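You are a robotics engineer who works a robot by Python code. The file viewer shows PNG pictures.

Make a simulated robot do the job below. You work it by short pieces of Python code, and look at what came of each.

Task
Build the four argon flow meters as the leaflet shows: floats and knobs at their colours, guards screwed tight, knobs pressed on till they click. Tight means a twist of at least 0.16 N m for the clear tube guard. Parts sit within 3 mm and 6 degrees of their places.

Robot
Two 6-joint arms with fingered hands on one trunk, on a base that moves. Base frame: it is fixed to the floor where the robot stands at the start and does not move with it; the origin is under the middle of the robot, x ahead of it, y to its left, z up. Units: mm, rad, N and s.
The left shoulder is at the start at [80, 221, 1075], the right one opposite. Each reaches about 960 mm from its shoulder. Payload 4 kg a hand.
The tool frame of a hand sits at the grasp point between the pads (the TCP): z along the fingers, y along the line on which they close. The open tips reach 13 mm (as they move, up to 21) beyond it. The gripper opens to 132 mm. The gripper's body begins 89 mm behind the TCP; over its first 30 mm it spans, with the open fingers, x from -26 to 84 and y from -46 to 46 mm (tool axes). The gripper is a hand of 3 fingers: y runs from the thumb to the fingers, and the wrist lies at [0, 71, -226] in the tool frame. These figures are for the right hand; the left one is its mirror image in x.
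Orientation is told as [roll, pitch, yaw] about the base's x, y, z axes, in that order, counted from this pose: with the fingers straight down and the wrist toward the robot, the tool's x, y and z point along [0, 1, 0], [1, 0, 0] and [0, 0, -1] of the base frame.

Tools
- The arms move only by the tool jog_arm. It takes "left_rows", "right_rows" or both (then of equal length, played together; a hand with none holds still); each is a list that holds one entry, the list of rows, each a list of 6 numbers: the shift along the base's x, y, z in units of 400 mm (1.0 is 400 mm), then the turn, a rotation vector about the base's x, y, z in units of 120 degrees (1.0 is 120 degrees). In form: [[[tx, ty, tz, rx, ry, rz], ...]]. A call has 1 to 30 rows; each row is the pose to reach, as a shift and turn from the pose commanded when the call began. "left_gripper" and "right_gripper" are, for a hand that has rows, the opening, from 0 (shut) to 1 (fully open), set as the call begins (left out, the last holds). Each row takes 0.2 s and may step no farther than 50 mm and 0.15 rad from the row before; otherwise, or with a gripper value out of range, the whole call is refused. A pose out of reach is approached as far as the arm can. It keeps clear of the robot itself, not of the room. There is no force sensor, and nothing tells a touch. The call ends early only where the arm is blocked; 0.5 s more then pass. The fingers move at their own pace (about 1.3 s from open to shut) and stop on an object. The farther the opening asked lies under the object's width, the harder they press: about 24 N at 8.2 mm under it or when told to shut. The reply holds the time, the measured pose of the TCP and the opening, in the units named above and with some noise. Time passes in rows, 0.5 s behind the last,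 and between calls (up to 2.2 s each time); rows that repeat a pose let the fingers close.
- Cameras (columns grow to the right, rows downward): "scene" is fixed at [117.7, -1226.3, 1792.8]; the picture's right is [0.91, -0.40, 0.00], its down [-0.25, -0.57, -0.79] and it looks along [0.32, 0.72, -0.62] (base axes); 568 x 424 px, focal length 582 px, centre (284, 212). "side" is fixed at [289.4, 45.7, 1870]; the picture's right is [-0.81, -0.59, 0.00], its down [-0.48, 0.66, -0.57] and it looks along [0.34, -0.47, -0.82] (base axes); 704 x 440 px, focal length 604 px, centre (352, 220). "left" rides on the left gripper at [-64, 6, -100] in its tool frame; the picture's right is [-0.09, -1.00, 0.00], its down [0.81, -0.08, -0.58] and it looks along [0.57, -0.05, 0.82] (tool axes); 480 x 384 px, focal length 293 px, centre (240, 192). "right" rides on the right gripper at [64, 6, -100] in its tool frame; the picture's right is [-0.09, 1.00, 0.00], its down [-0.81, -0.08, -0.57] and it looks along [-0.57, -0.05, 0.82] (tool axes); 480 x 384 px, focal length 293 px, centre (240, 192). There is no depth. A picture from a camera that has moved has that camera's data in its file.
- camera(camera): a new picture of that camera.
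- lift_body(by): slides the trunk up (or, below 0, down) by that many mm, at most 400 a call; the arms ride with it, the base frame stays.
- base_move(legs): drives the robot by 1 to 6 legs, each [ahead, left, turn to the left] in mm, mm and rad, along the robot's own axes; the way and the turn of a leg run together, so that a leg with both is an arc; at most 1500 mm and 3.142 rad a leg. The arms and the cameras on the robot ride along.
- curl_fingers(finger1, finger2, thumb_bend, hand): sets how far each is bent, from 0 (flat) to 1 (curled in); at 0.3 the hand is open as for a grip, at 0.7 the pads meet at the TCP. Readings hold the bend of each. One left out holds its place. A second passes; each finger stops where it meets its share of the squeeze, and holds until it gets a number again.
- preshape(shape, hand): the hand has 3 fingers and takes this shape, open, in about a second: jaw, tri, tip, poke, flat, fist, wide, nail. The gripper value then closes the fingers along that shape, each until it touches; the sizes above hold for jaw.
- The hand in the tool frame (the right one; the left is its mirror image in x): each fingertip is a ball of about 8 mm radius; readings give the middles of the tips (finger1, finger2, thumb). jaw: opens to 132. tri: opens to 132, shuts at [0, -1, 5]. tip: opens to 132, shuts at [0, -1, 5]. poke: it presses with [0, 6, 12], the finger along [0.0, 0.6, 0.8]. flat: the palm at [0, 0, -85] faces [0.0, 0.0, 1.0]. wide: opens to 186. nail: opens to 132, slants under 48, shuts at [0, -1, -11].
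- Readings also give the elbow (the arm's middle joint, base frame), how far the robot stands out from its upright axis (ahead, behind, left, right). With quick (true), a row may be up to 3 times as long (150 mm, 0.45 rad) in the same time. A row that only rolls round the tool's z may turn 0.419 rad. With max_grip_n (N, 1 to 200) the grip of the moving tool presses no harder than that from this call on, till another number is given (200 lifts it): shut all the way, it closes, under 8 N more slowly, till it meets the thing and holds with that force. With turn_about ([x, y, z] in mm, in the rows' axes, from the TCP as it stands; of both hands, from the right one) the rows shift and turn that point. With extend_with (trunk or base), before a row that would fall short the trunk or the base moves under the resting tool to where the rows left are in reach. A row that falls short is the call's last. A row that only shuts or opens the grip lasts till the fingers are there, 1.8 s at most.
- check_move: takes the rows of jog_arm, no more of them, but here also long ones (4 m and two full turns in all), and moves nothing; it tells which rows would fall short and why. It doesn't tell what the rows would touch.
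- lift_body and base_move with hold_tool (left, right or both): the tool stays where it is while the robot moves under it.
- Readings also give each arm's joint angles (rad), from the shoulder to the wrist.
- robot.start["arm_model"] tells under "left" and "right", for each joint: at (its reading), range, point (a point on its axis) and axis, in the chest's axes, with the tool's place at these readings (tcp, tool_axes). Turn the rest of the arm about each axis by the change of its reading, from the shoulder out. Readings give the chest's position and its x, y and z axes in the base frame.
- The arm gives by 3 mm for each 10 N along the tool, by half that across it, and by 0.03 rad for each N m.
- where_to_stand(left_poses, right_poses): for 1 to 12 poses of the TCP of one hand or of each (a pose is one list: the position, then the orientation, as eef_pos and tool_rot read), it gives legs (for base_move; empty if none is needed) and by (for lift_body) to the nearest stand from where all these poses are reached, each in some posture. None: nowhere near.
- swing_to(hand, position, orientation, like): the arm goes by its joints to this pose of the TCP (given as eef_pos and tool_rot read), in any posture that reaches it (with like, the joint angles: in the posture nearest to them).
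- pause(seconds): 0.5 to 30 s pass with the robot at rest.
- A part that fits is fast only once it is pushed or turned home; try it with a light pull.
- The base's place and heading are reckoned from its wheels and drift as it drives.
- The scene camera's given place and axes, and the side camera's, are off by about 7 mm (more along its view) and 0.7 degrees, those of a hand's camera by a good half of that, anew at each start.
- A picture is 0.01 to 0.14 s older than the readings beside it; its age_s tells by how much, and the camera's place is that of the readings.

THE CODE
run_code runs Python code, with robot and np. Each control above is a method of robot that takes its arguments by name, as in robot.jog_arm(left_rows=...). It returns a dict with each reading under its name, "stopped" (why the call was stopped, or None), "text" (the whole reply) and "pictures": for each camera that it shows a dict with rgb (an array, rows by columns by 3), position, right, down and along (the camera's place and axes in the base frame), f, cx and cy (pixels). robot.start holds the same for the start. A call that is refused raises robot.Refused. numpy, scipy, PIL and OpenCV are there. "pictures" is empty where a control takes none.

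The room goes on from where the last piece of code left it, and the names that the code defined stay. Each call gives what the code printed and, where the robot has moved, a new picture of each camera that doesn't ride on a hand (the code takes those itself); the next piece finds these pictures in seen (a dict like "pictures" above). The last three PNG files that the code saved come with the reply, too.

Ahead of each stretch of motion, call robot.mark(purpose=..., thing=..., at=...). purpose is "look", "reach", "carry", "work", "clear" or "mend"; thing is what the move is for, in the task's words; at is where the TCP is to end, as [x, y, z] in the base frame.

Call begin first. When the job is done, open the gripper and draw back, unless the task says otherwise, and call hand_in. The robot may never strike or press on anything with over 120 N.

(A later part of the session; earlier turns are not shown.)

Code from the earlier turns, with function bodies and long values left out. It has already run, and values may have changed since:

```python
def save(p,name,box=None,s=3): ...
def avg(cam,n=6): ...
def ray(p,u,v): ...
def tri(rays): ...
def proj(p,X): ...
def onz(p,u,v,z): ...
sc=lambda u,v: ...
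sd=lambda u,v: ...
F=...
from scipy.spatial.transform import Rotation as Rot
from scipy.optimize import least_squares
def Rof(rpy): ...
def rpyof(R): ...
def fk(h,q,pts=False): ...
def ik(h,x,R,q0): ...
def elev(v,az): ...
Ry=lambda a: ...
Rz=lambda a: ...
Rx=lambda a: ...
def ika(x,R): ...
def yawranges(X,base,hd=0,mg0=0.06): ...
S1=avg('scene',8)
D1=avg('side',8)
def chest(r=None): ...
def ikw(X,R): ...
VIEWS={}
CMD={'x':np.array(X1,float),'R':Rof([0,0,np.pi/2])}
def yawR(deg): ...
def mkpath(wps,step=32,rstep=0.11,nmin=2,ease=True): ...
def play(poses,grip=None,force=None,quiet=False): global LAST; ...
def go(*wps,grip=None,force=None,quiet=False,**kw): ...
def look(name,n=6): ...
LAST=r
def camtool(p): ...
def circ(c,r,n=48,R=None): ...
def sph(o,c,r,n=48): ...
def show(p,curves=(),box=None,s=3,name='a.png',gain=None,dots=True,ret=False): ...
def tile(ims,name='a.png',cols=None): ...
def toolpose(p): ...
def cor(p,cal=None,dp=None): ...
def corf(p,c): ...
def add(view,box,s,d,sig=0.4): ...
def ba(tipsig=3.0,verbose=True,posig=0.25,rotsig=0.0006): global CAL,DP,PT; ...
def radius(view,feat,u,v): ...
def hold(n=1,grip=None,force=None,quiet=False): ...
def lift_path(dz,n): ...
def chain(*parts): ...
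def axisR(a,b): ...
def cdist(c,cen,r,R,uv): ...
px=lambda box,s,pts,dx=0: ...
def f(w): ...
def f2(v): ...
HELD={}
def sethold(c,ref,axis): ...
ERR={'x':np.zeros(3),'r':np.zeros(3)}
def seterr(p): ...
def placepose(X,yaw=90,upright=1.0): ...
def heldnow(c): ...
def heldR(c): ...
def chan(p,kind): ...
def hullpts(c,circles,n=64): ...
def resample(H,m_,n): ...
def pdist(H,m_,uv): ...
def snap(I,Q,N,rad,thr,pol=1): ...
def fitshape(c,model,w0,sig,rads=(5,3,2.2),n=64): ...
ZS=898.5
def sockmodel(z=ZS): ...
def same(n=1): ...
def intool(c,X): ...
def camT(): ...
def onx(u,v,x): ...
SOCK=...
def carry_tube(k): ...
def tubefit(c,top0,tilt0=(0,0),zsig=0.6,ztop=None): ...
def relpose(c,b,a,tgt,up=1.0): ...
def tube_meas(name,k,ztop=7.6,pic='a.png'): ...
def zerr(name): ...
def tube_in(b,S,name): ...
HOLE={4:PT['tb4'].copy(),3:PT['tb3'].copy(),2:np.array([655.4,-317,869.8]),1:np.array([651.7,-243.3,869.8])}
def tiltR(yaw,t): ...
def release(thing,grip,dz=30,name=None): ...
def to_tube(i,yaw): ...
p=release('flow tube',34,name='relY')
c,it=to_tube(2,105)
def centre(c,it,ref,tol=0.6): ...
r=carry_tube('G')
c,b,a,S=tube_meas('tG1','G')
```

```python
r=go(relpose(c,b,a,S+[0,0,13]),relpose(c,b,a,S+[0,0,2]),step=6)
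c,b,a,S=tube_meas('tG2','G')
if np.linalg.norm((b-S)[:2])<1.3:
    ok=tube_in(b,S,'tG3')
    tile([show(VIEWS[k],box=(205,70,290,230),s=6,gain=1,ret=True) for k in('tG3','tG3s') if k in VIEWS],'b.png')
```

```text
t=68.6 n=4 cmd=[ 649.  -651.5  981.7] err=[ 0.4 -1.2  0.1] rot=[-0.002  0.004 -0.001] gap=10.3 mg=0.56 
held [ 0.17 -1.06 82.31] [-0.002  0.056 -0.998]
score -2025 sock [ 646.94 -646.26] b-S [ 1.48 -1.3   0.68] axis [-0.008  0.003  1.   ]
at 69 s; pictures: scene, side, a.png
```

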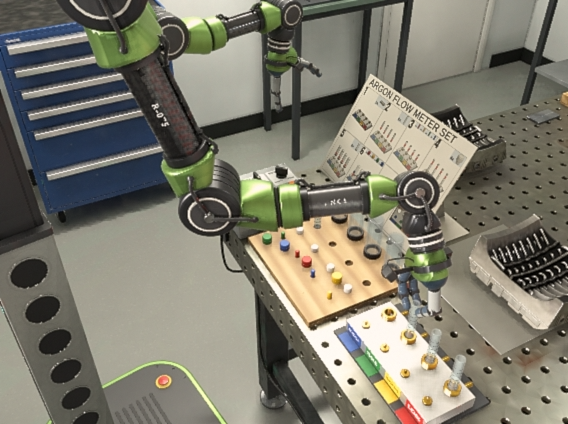

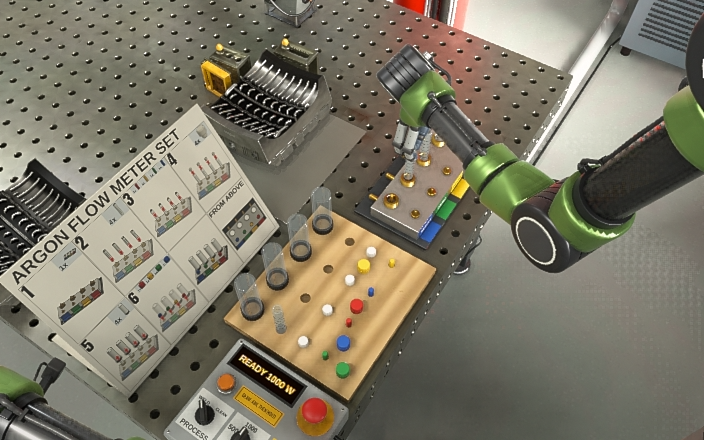

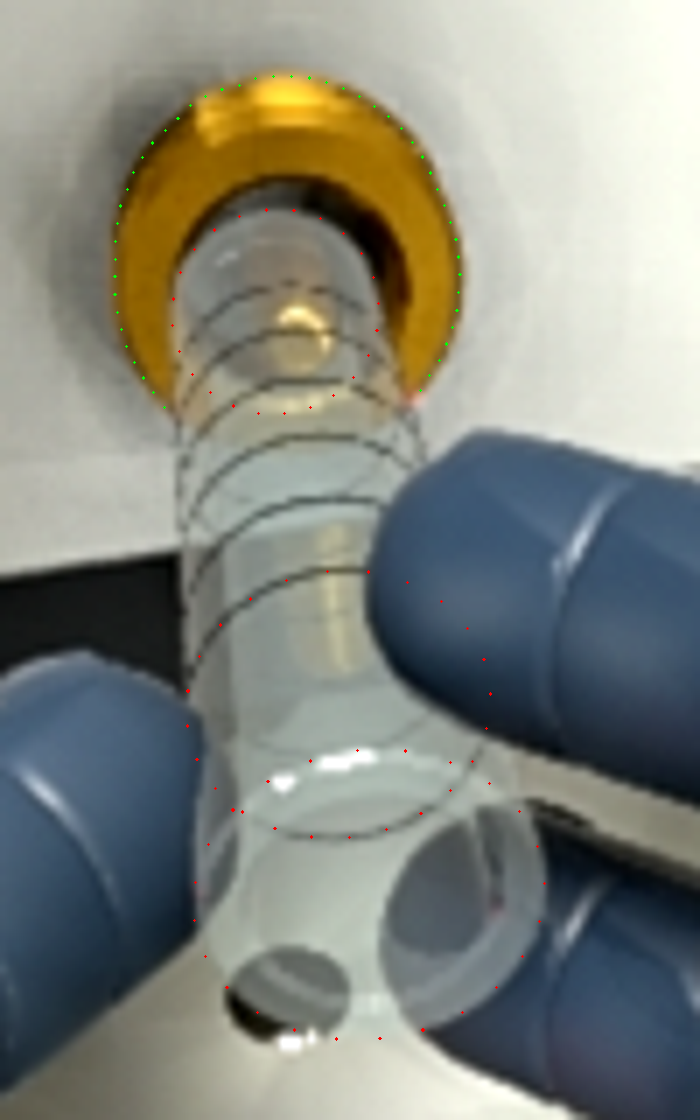

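```python
def fused(p,wc=0.5):
    "the view with its pose blended from command and both readings"
    x1,R1=toolpose(p);x2=np.array(p['r']['right_eef_pos']);R2=Rof(p['r']['right_tool_rot']);x0,R0_=p['cmd']
    wv=(1-wc)/2;x=x0+wv*(x1-x0)+wv*(x2-x0)
    rv=0.45*(Rot.from_matrix(R1@R0_.T).as_rotvec()+Rot.from_matrix(R2@R0_.T).as_rotvec());R=Rot.from_rotvec(rv).as_matrix()@R0_
    return cor(p,dp=np.r_[x-x1,Rot.from_matrix(R@R1.T).as_rotvec()])
def tube_meas(name,k,ztop=7.6,pic='a.png'):
    p=look(name,4);c=fused(p);b,a=heldnow(c)
    top,R,sc_=tubefit(c,b+a*90,(-a[1]*100,a[0]*100),ztop=c['tx'][2]+ztop);b=top-90*R[:,2];sethold(c,b,R[:,2])
    w,E,e=fitshape(c,sockmodel(),SOCK[k][:2],[3,3]);S=np.r_[w,ZS];print('score',round(sc_),'sock',w.round(2),'b-S',(b-S).round(2),'axis',R[:,2].round(3))
    show(c,[(E,'lime')]+[(circ(top-R[:,2]*s_,9,24,R=R),'red') for s_ in (0,20,90)],box=(200,60,300,220),s=6,name=pic,gain=1)
    return c,b,R[:,2],S
r=play([(CMD['x']+[-1.1,1.1,0],CMD['R'])])
c,b,a,S=tube_meas('tG2b','G')
if np.linalg.norm((b-S)[:2])<1.0:
    ok=tube_in(b,S,'tG3')
    tile([show(VIEWS[k],box=(205,70,290,230),s=6,gain=1,ret=True) for k in('tG3','tG3s') if k in VIEWS],'b.png')
```

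```text
t=69.2 n=1 cmd=[ 647.9 -650.4  981.7] err=[0.4 0.1 0.2] rot=[-0.002  0.004  0.001] gap=9.2 mg=0.59 
held [ 0.42  0.76 82.46] [-0.004  0.03  -1.   ]
score -1946 sock [ 648.31 -646.3 ] b-S [0.42 0.76 0.72] axis [-0.007 -0.021  1.   ]
t=70.5 n=4 cmd=[ 647.5 -651.1  977.5] err=[ 0.4 -1.   2.2] rot=[-0.002  0.002  0.001] gap=9.7 mg=0.59 
zerr 2.63 [[-0.2, -1.3, -1.9], [0.0, 0.0, 0.0], [0.0, 0.0, 0.0]]
at 71 s; pictures: scene, side, a.png, b.png
```

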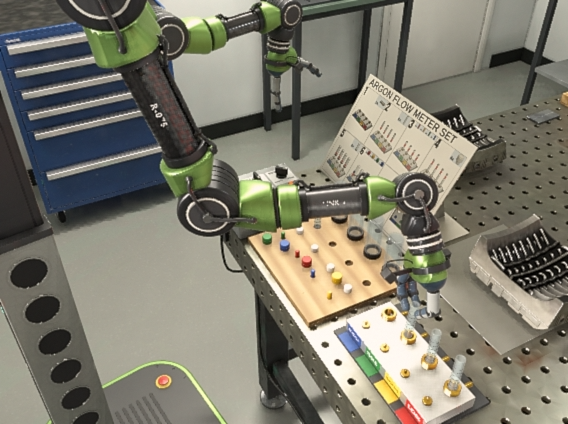

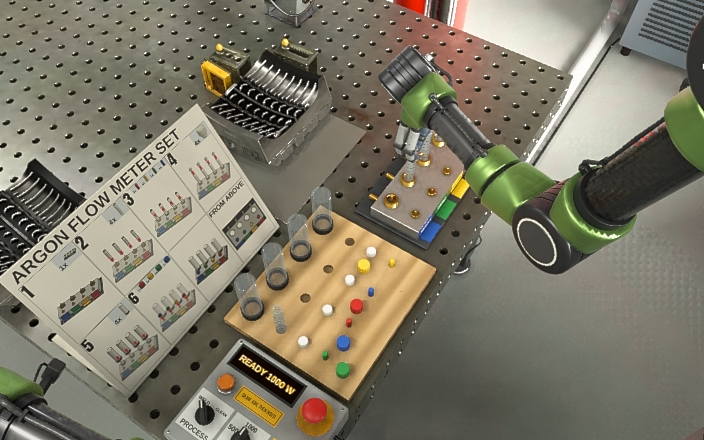

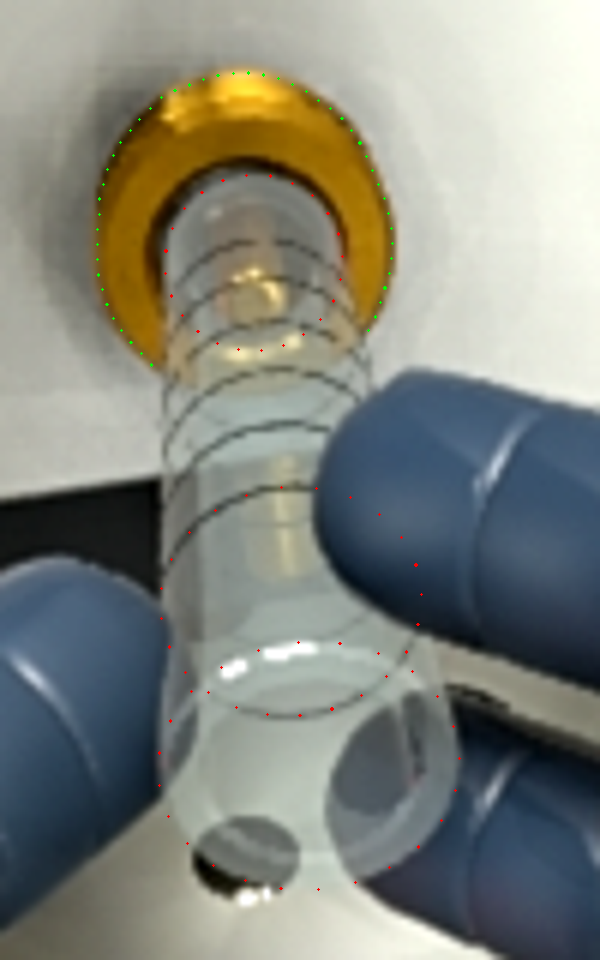

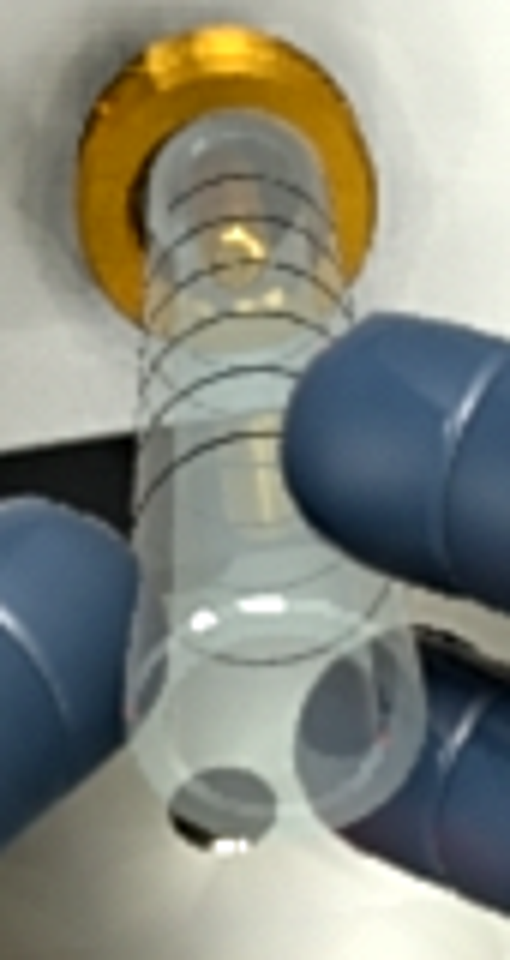

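```python
print(LAST['right_fingertips'])
robot.mark(purpose='mend',thing='flow tube',at=(CMD['x']+[0,0,4.5]).tolist())
r=play([(CMD['x']+[0.4,-0.4,dz],CMD['R']) for dz in(3,4.5)],grip=3,force=16);print(r['right_fingertips'])
c,b,a,S=tube_meas('tG4','G',ztop=8.1)
```

```text
[[11.8, 11.6, 3.1], [-11.5, 12.3, 4.2], [-0.2, -12.8, 3.8]]
t=71.3 n=2 cmd=[ 647.9 -651.5  982. ] err=[ 1.6 -0.7  0.4] rot=[-0.002  0.004  0.001] gap=10.3 mg=0.59 
[[11.8, 11.6, 3.1], [-12.5, 11.5, 4.8], [-0.3, -11.0, 3.3]]
held [ 0.41 -0.36 81.73] [-0.007  0.048 -0.999]
score -1881 sock [ 649.52 -646.56] b-S [-0.74 -1.19  2.05] axis [-0.005 -0.004  1.   ]
at 71 s; pictures: scene, side, a.png
```

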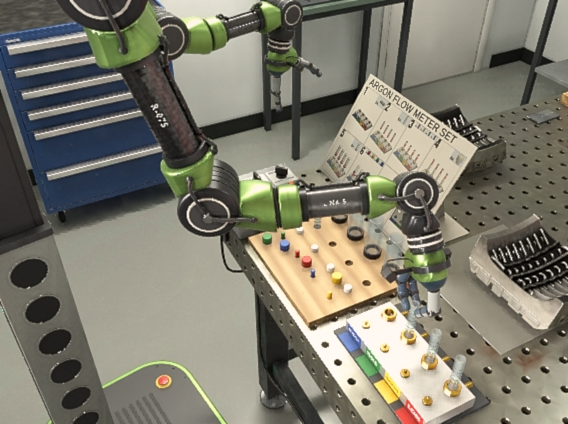

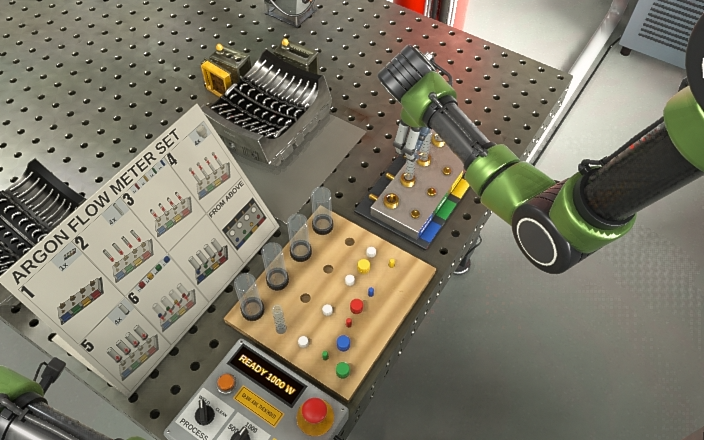

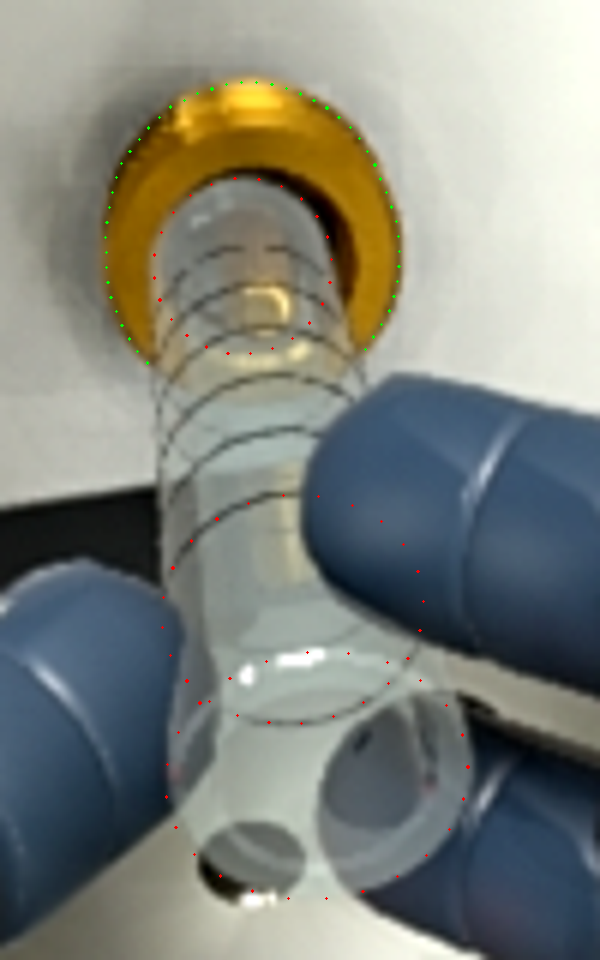

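```python
robot.mark(purpose='carry',thing='flow tube',at=(CMD['x']+[0.6,1,-15]).tolist())
r=play([(CMD['x']+[0.65,1.0,-0.5],CMD['R'])]);print(r['right_fingertips'])
c,b,a,S=tube_meas('tG5','G',ztop=8.1)
if np.linalg.norm((b-S)[:2])<0.8:
    ok=tube_in(b,S,'tG6')
    tile([show(VIEWS[k],box=(205,70,290,230),s=6,gain=1,ret=True) for k in('tG6','tG6s') if k in VIEWS],'b.png')
```

```text
t=71.9 n=1 cmd=[ 648.6 -650.5  981.5] err=[ 0.2 -0.8  1. ] rot=[-0.002  0.004  0.001] gap=10.3 mg=0.59 
[[11.8, 11.6, 3.1], [-12.5, 11.5, 4.8], [-0.3, -11.0, 3.3]]
held [ 0.27 -0.61 81.65] [-0.004  0.051 -0.999]
score -1928 sock [ 649.08 -646.8 ] b-S [-0.1  -0.45  1.87] axis [-0.007 -0.     1.   ]
t=73.0 n=4 cmd=[ 648.7 -650.1  976.1] err=[-0.6 -0.7  0. ] rot=[-0.002  0.004  0.001] gap=10.2 mg=0.59 
zerr 0.14 [[0.0, 0.0, 0.0], [0.0, 0.0, 0.0], [0.0, 0.0, 0.0]]
t=73.9 n=4 cmd=[ 648.7 -650.1  965.6] err=[ 0.  -1.2  0.1] rot=[-0.002  0.002 -0.001] gap=10.5 mg=0.61 
seat zerr 1.09 [[0.0, 0.0, 0.0], [0.4, -0.2, -1.0], [0.0, 0.0, 0.0]]
at 74 s; pictures: scene, side, a.png, b.png
```

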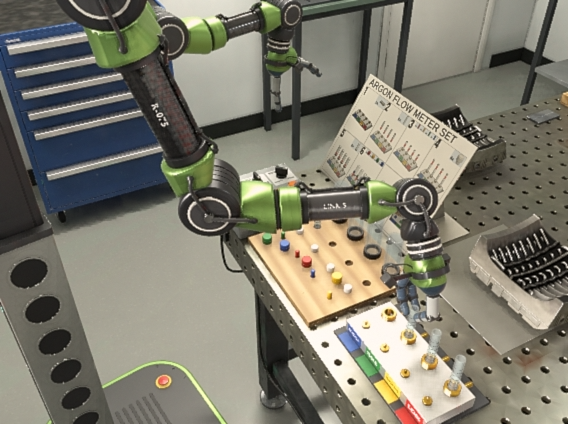

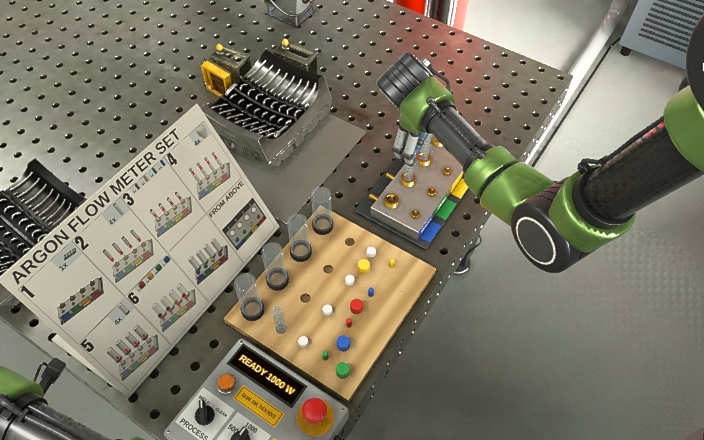

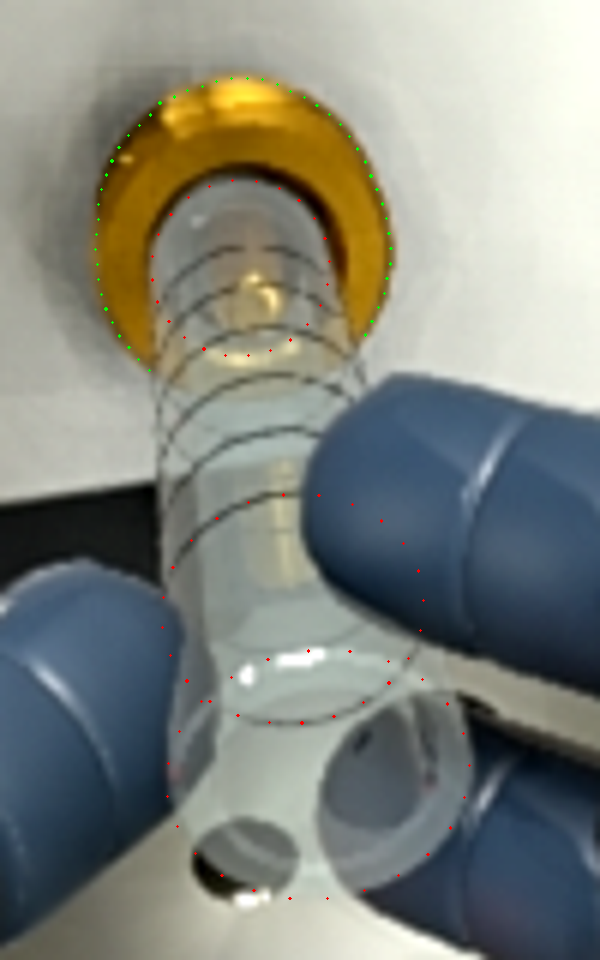

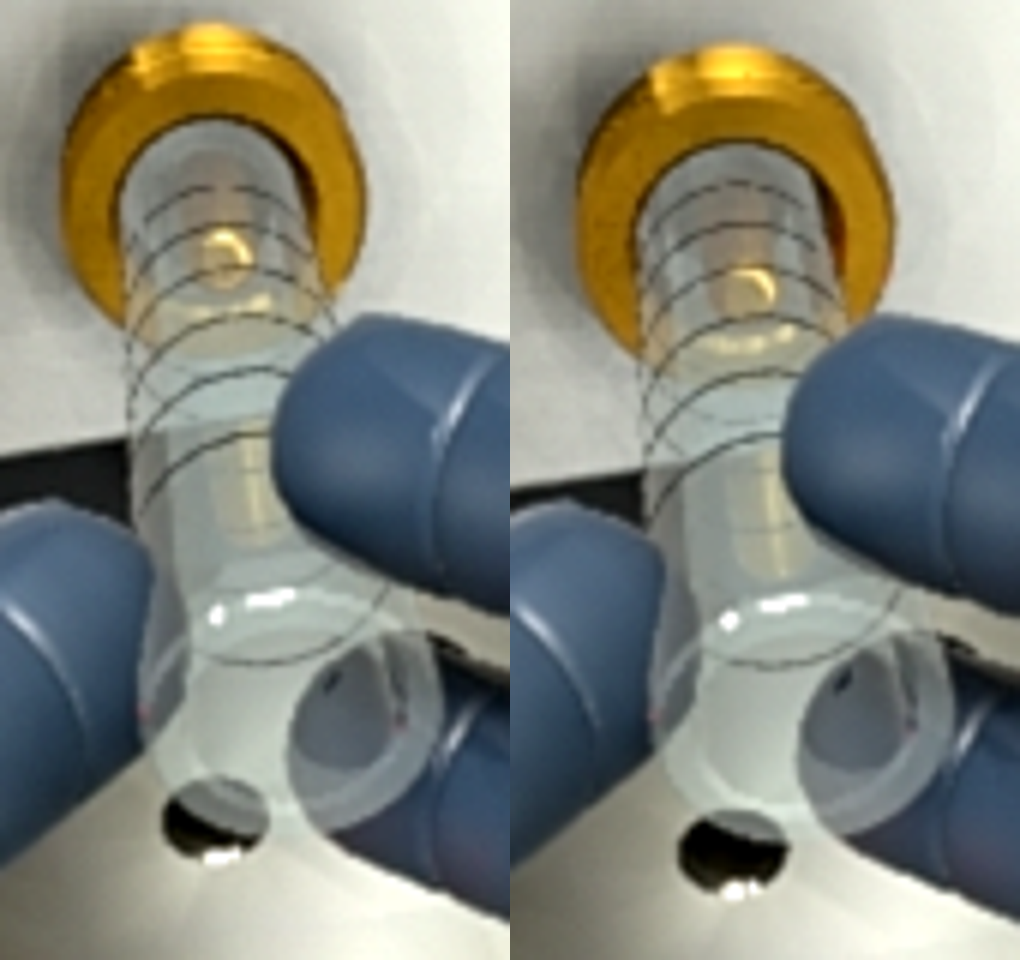

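```python
def to_tube(i,yaw):
    x=CMD['x'].copy();R=tiltR(yaw,0.03);g=np.r_[HOLE[i][:2]+[-0.5,0],937]-R@[0,3.3,4]
    robot.mark(purpose='reach',thing='flow tube',at=g.tolist())
    r=go(x+[0,40,6],([g[0],g[1]-50,990],R),[g[0],g[1],970],g,step=36,grip=39)
    p=look('tube%d'%i,4);c=fused(p);top,Rt,sc_=tubefit(c,np.r_[HOLE[i][:2],948.5],(0,0),ztop=948.5)
    it=intool(c,top-Rt[:,2]*11.5);print(round(sc_),top.round(1),Rt[:,2].round(3),'in tool',it.round(2))
    show(c,[(circ(top-Rt[:,2]*s_,9,24,R=Rt),'red') for s_ in (0,20,70)],box=(150,70,370,260),s=3,name='b.png')
    return c,it,sc_
p=release('flow tube',34,name='relG');show(p,name='c.png',s=2)
c,it,sc_=to_tube(1,105)
assert sc_<-1400 and np.linalg.norm(it[:2]-[0,3.3])<4
centre(c,it,(-0.5,3.5),0.9)
r=hold(1,grip=3,force=16);print(r['right_fingertips'])
HELD['p']=np.array([0,-0.4,82.4]);HELD['a']=np.array([0,0.048,-1]);ERR['x']=np.array([0,-0.2,0]);ERR['r']=np.array([-0.002,0.003,0])
r=carry_tube('B');print(r['right_fingertips'])
c,b,a,S=tube_meas('tB1','B')
```

```text
t=76.1 n=4 cmd=[ 648.7 -650.1  995.6] err=[-0.7 -0.2  0.2] rot=[-0.002  0.002  0.001] gap=33.7 mg=0.55 
t=80.1 n=14 cmd=[ 652.1 -246.6  940.9] err=[-0.2 -1.7 -0.7] rot=[-0.001 -0.001  0.   ] gap=39.0 mg=0.23 
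-2315 [ 650.8 -242.6  949.2] [-0.006 -0.003  1.   ] in tool [-0.36  5.07  3.02]
t=80.7 n=1 cmd=[ 651.5 -245.1  940.9] err=[ 1.1 -1.4 -0.3] rot=[-0.001 -0.001  0.   ] gap=39.0 mg=0.32 
t=82.5 n=1 cmd=[ 651.5 -245.1  940.9] err=[ 1.  -1.3 -0.5] rot=[-0.001 -0.001  0.   ] gap=8.7 mg=0.32 
[[12.2, 9.1, 5.2], [-12.0, 14.0, 5.1], [-0.2, -10.1, 2.4]]
t=87.0 n=16 cmd=[ 645.5 -584.2  997.8] err=[-1.8 -0.1  0.8] rot=[ 0.001 -0.002  0.004] gap=7.3 mg=0.16 
[[11.7, 5.2, 4.4], [-12.3, 14.4, 4.0], [0.3, -9.2, 3.7]]
held [-0.17 -0.1  81.71] [-0.039  0.077 -0.996]
score -1354 sock [ 645.79 -580.69] b-S [-0.24  0.14 18.05] axis [0.033 0.027 0.999]
at 87 s; pictures: scene, side, c.png, b.png, a.png
```

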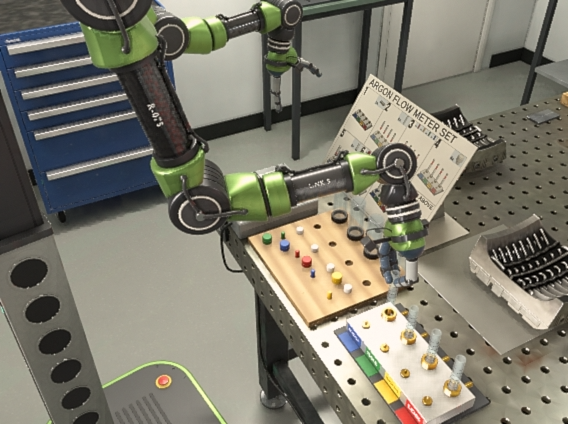

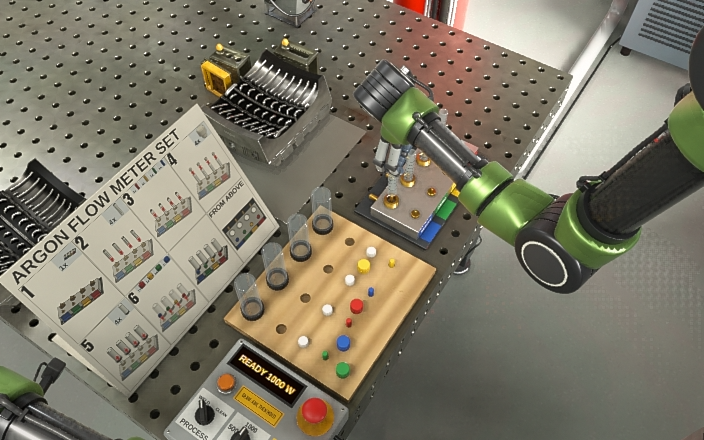

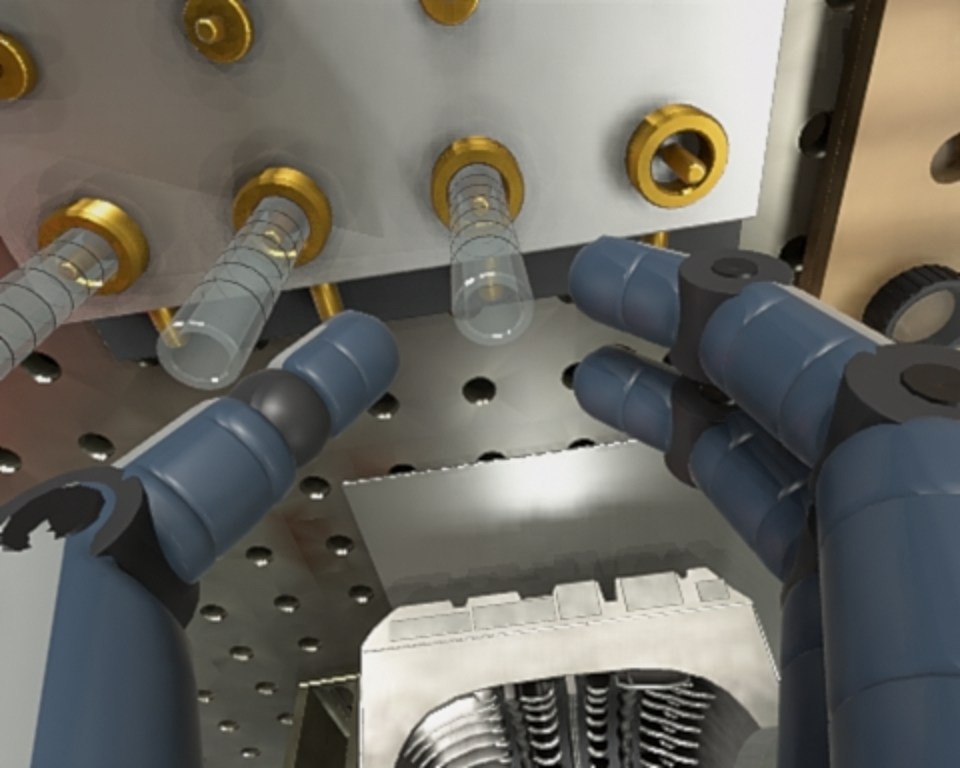

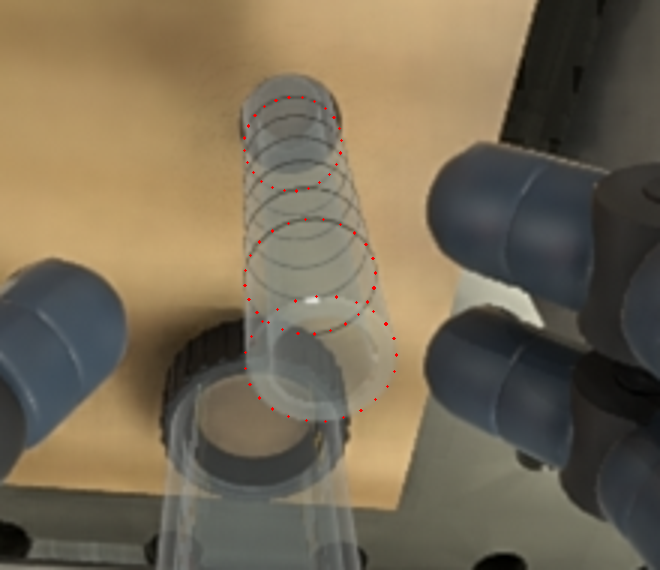

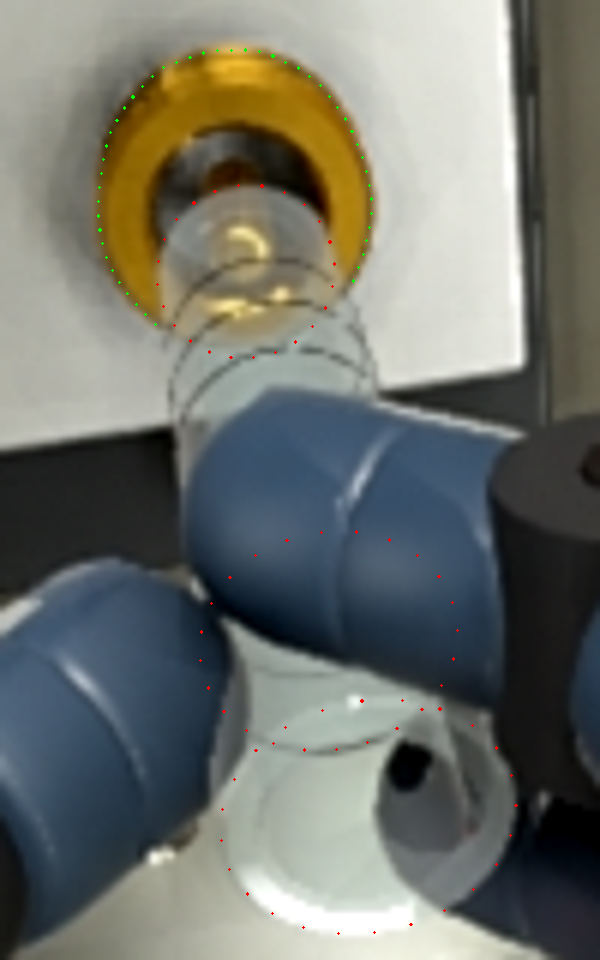

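```python
r=go(relpose(c,b,a,S+[0,0,13.5]),relpose(c,b,a,S+[0,0,2.5]),step=6);print(r['right_fingertips'])
c,b,a,S=tube_meas('tB2','B',ztop=7.9)
if np.linalg.norm((b-S)[:2])<1.0:
    ok=tube_in(b,S,'tB3')
    tile([show(VIEWS[k],box=(205,70,290,230),s=5,gain=1,ret=True) for k in('tB3','tB3s') if k in VIEWS],'b.png')
```

```text
t=88.2 n=4 cmd=[ 643.1 -586.5  982.1] err=[0.2 0.8 0.6] rot=[0.001 0.004 0.005] gap=7.3 mg=0.47 
[[11.7, 5.2, 4.4], [-12.3, 14.4, 4.0], [0.3, -9.2, 3.7]]
held [-0.26 -0.3  81.56] [-0.036  0.083 -0.996]
score -1412 sock [ 645.41 -580.67] b-S [0.4  0.56 2.55] axis [0.003 0.005 1.   ]
t=89.3 n=4 cmd=[ 642.7 -587.1  976. ] err=[-0.7  0.6  1. ] rot=[0.001 0.004 0.005] gap=7.3 mg=0.51 
zerr 0.68 [[0.0, 0.0, 0.0], [0.0, 0.0, 0.0], [0.0, 0.0, 0.0]]
t=90.4 n=4 cmd=[ 642.7 -587.1  965.5] err=[-0.3 -0.   0.9] rot=[0.001 0.003 0.005] gap=7.4 mg=0.53 
seat zerr 1.49 [[0.0, 0.0, 0.0], [1.0, 0.5, -0.1], [0.0, 0.0, 0.0]]
at 90 s; pictures: scene, side, a.png, b.png
```

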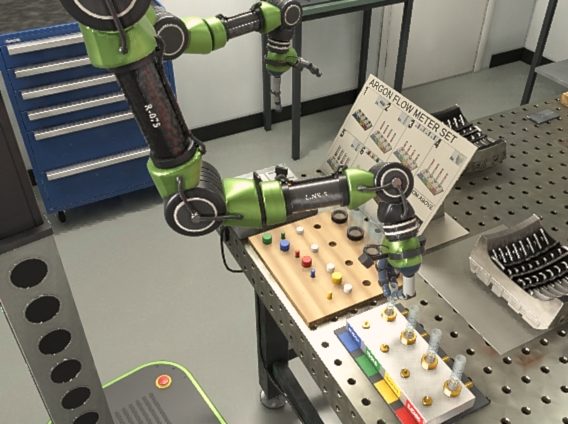

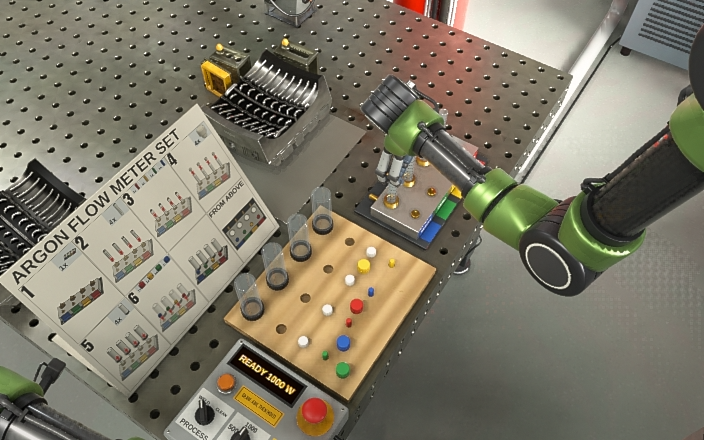

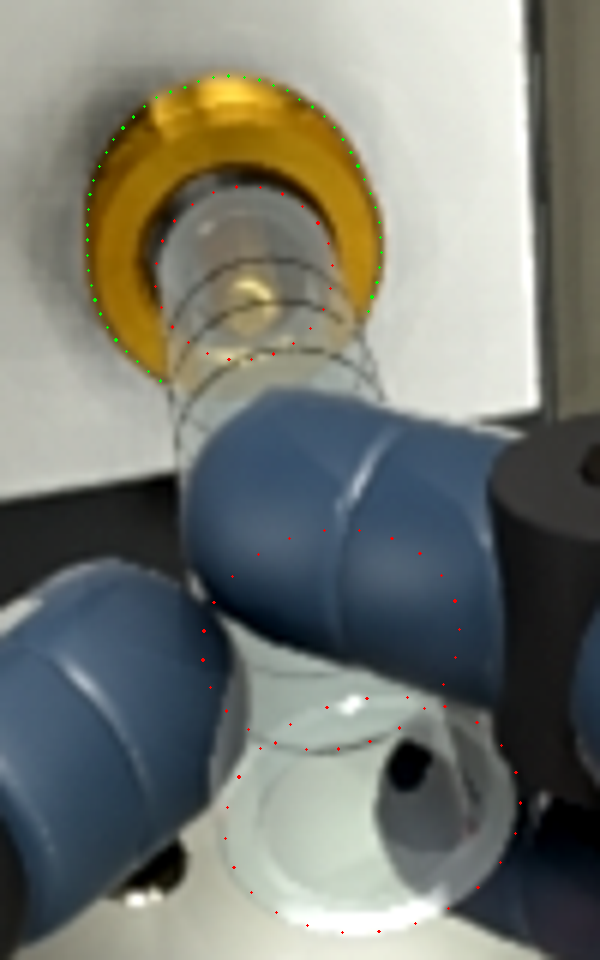

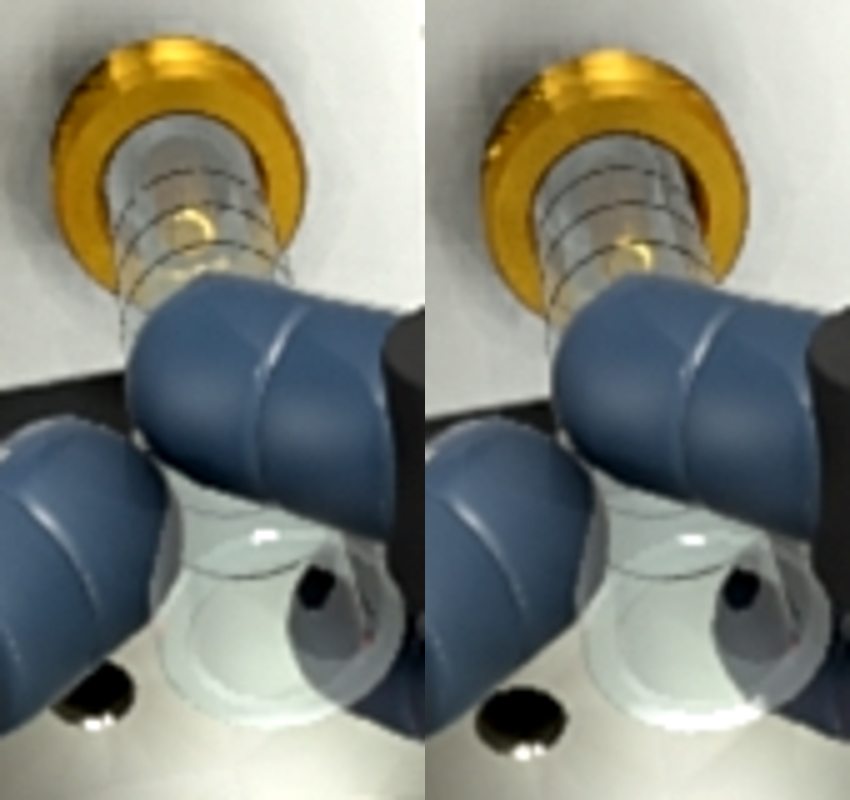

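```python
S5=avg('scene',8);D5=avg('side',8)
show(S1,box=(250,215,380,315),s=10,name='a.png');show(D1,box=(285,225,415,390),s=8,name='b.png')
show(VIEWS['v0'],box=(300,0,480,100),s=8,name='c.png')
```

```text
at 90 s; pictures: a.png, b.png, c.png
```

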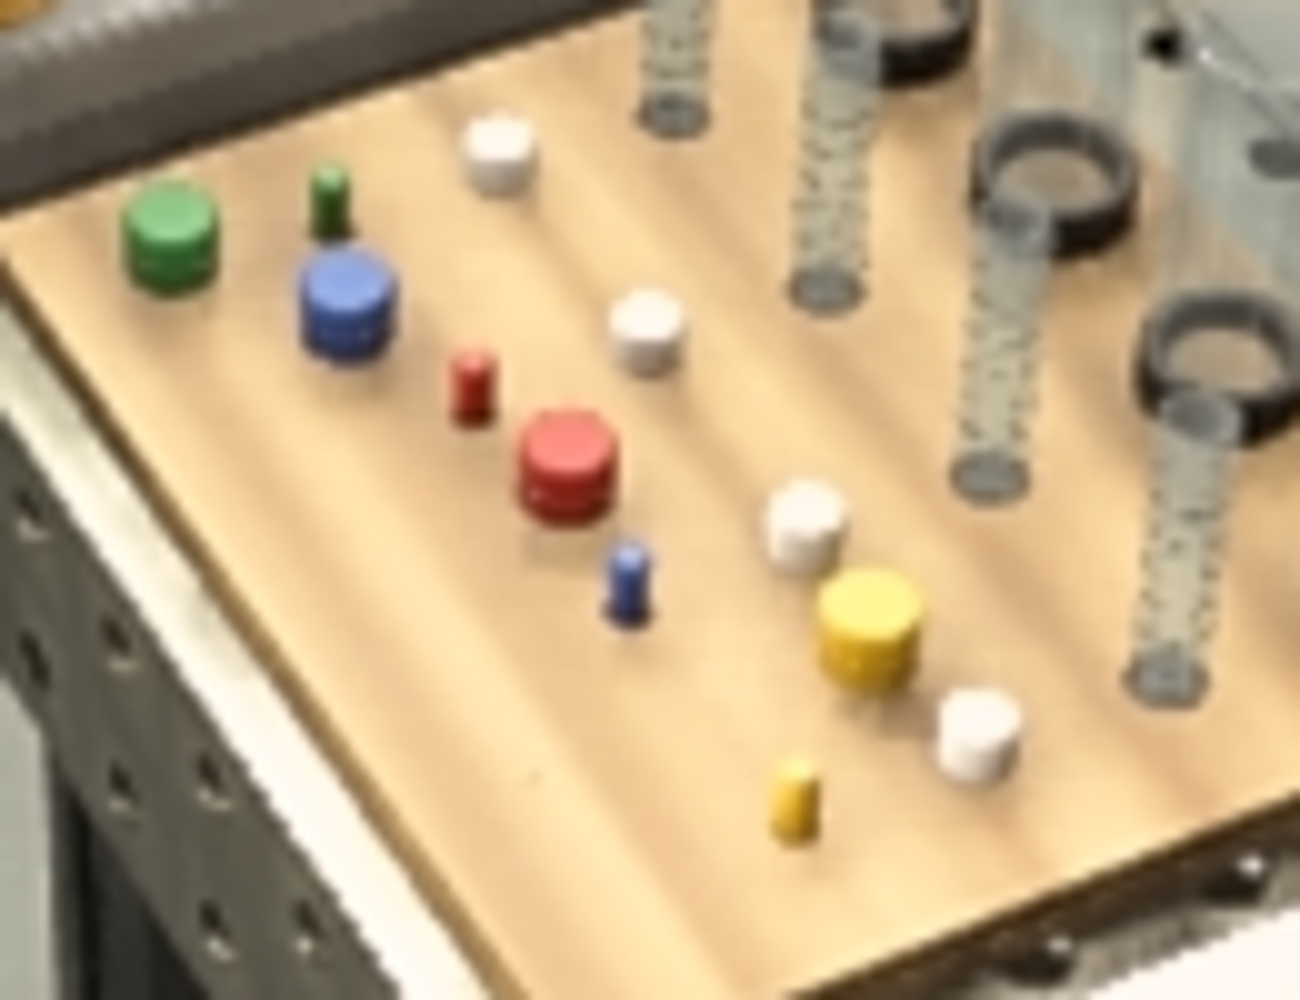

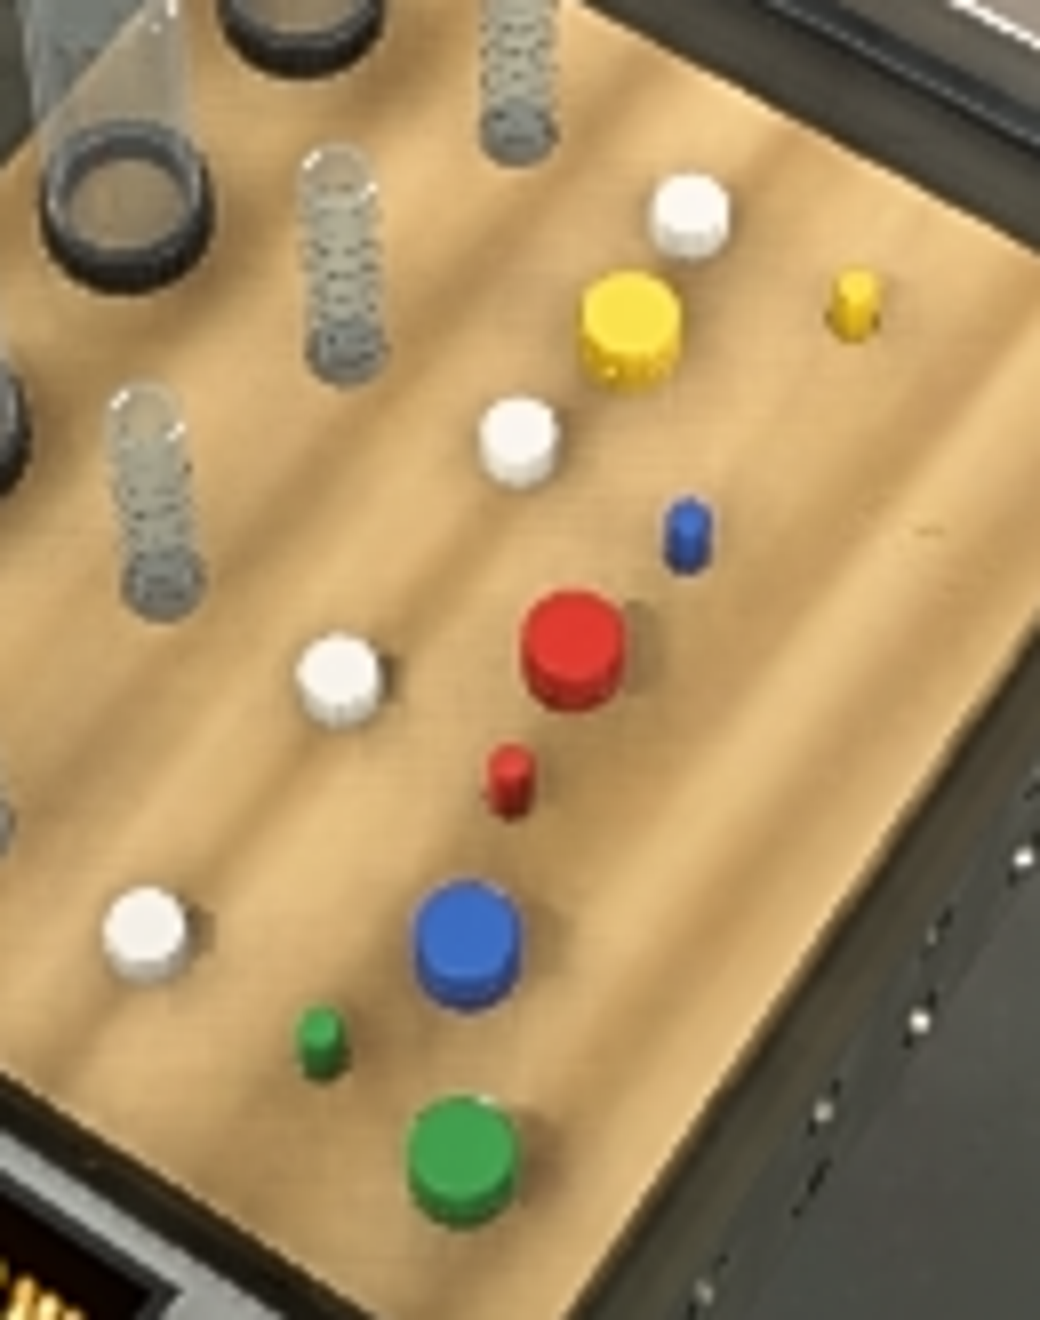

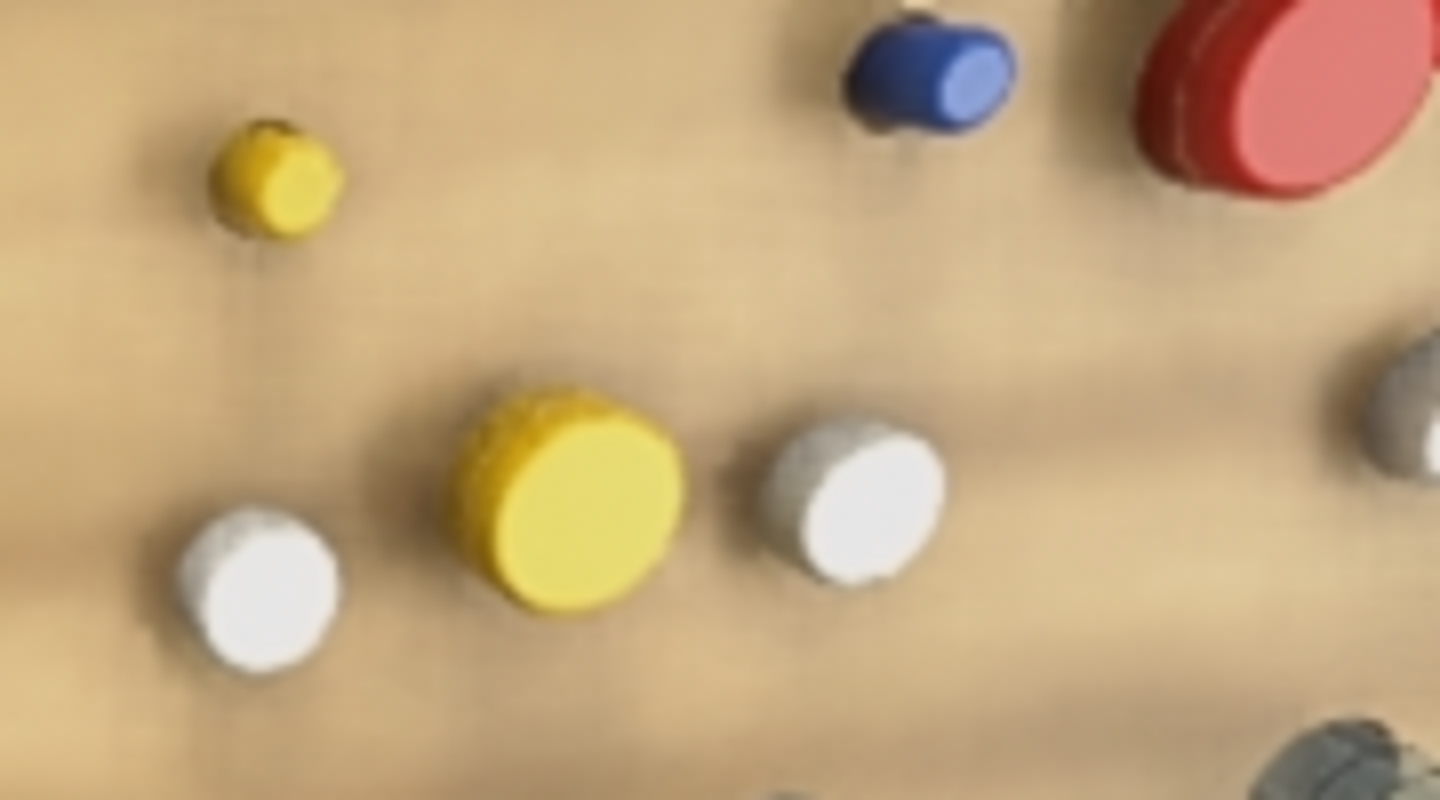

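```python
KN={'sockB':SOCK['B'],'sockG':SOCK['G'],'sockY':SOCK['Y'],'sockR':SOCK['R'],'tb1':HOLE[1]+[-0.6,0.4,0],'tb2':HOLE[2],'tb3':HOLE[3],'tb4':HOLE[4],'tt4':PT['tt4'],'tt3':np.r_[HOLE[3][:2],948.5],'bdFR':PT['bdFR'],'blkFL':np.r_[PT['blkFL'][:2]+[0.3,0],887],'blkFR':np.r_[PT['blkFR'][:2]+[0.3,0],887]}
FC={}
for nm,p,i,fn in(('scene',S1,0,sc),('side',D1,1,sd)):
    uv=np.array([fn(*F[k][i]) for k in KN]);X=np.array(list(KN.values()))
    s=least_squares(lambda w:np.r_[((proj(corf(p,w),X)-uv)/0.4).ravel(),w[:3]/15,w[3:]/0.02],np.zeros(6),loss='soft_l1',x_scale=[1,1,1,1e-3,1e-3,1e-3]);FC[nm]=s.x;print(nm,s.x.round(3),np.abs(s.fun[:-6]*0.4).mean().round(2))
Sc=corf(S1,FC['scene']);Dc=corf(D1,FC['side']);c0=cor(VIEWS['v0'],dp=DP['v0'])
G={'fY':((796,772),(857,286),(298,190)),'fB':((630,556),(688,517),(976,82)),'fR':((474,365),(511,764),None),'fG':((331,178),(321,1025),None),
'kY':((871,600),(631,314),(589,510)),'kR':((567,440),(574,637),None),'kB':((350,279),(467,929),None),'kG':((171,211),(463,1148),None),
'c4':((981,716),(691,207),(269,600)),'c3':((808,507),(519,432),(874,508)),'c2':((648,315),(339,670),None),'c1':((500,140),(145,926),None)}
PART={}
for k,(a,b_,c_) in G.items():
    rs=[ray(Sc,250+a[0]/10,215+a[1]/10),ray(Dc,285+b_[0]/8,225+b_[1]/8)]+([ray(c0,300+c_[0]/8,c_[1]/8)]*2 if c_ else [])
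    x,e=tri(rs);PART[k]=x;print(k,x.round(1),np.round(e,1))
for k in('stemB','stemG','stemY','stemR','g1','g2','g3','g4','gt3','gt4'):
    x,e=tri([ray(Sc,*sc(*F[k][0])),ray(Dc,*sd(*F[k][1]))]);PART[k]=x;print(k,x.round(1),np.round(e,1))
for k,pts in(('fY',((255,200),(345,178),(285,240))),('fB',((945,132),(1017,65),(985,27))),('kY',((683,490),(565,616),(490,540)))):
    print(k,[np.linalg.norm(onz(c0,300+u/8,v/8,PART[k][2]-0.7)[:2]-PART[k][:2]).round(1) for u,v in pts])
```

```text
scene [-7.524e+00 -8.343e+00  5.401e+00  0.000e+00 -6.000e-03 -4.000e-03] 0.16
side [ 1.023e+00  9.447e+00 -6.630e-01 -2.000e-03  1.300e-02  8.000e-03] 0.21
fY [ 567.  -469.4  886. ] [0.7 0.5 0.2 0.2]
fB [ 563.5 -395.2  886.5] [0.5 0.4 0.1 0.1]
fR [ 559.4 -321.9  885.2] [0.6 0.6]
fG [ 555.6 -248.1  886.7] [0.5 0.5]
kY [ 605.  -430.9  887.5] [0.3 0.3 0.3 0.3]
kR [ 566.8 -355.2  886.4] [0. 0.]
kB [ 543.9 -284.3  887. ] [0.1 0.1]
kG [ 514.9 -244.2  887. ] [0.3 0.3]
c4 [ 613.5 -467.   880.9] [0.3 0.3 0.1 0.1]
c3 [ 609.7 -392.8  880.9] [0.4 0.2 0.3 0.3]
c2 [ 605.9 -319.   881.6] [0. 0.]
c1 [ 602.2 -245.1  880.7] [0.2 0.2]
stemB [ 589.9 -584.3  898.1] [1.1 1.1]
stemG [ 593.1 -649.9  898.5] [1.2 1.2]
stemY [ 596.4 -715.7  898.4] [1.1 1.1]
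stemR [ 599.8 -781.6  898.9] [0.9 0.9]
g1 [ 715.  -239.9  884.5] [0.4 0.4]
g2 [ 719.1 -313.7  884.9] [0.1 0.1]
g3 [ 722.5 -387.9  886.1] [0.1 0.1]
g4 [ 726.8 -461.1  885.7] [0. 0.]
gt3 [ 723.4 -385.4  977. ] [0.5 0.5]
gt4 [ 727.1 -460.5  977.4] [1.5 1.5]
fY [np.float64(4.5), np.float64(5.6), np.float64(5.2)]
fB [np.float64(5.0), np.float64(4.7), np.float64(5.1)]
kY [np.float64(11.3), np.float64(12.3), np.float64(11.6)]
at 90 s; pictures: none, as the robot has not moved
```

```python
ZBD=869.8;ZT=976.5
p=release('flow tube',34,name='relB');show(p,name='c.png',s=2)
FREF=np.array([-6,0,4.])
def grasp_pose(X,z,yaw,ref,t=0.055):
    R=tiltR(yaw,t);return np.r_[X[:2],z]-R@ref,R
g,R=grasp_pose(PART['fY'],881.3,90,FREF)
robot.mark(purpose='reach',thing='yellow float',at=g.tolist())
r=go((g+[15,-25,85],R),g+[0,0,26],grip=22,step=32);print(r['right_fingertips'])
p=look('fY0');c=fused(p)
def cylmodel(z0,z1,r_,ch,thr=20,cham=0.8): return lambda w:[([(np.r_[w[:2],z0],r_,None),(np.r_[w[:2],z1-cham],r_,None),(np.r_[w[:2],z1],r_-cham,None)],ch,1,thr,None)]
w,E,e=fitshape(c,cylmodel(ZBD,886.2,5,'Y'),PART['fY'][:2],[3,3]);print(w,e,len(E))
show(c,[(E,'red')],name='a.png',s=3)
```

```text
t=92.7 n=4 cmd=[ 642.7 -587.1  995.5] err=[-0.9 -0.   0.2] rot=[0.001 0.004 0.005] gap=34.7 mg=0.48 
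t=95.2 n=7 cmd=[ 561.  -469.6  911.3] err=[-0.6 -0.4 -0.8] rot=[-0.001  0.003  0.002] gap=21.6 mg=0.36 
[[12.4, 19.1, 4.7], [-13.0, 18.6, 5.5], [-0.7, -19.9, 3.8]]
[ 566.73666933 -469.68728177] 0.29440504192314115 46
at 95 s; pictures: scene, side, c.png, a.png
```

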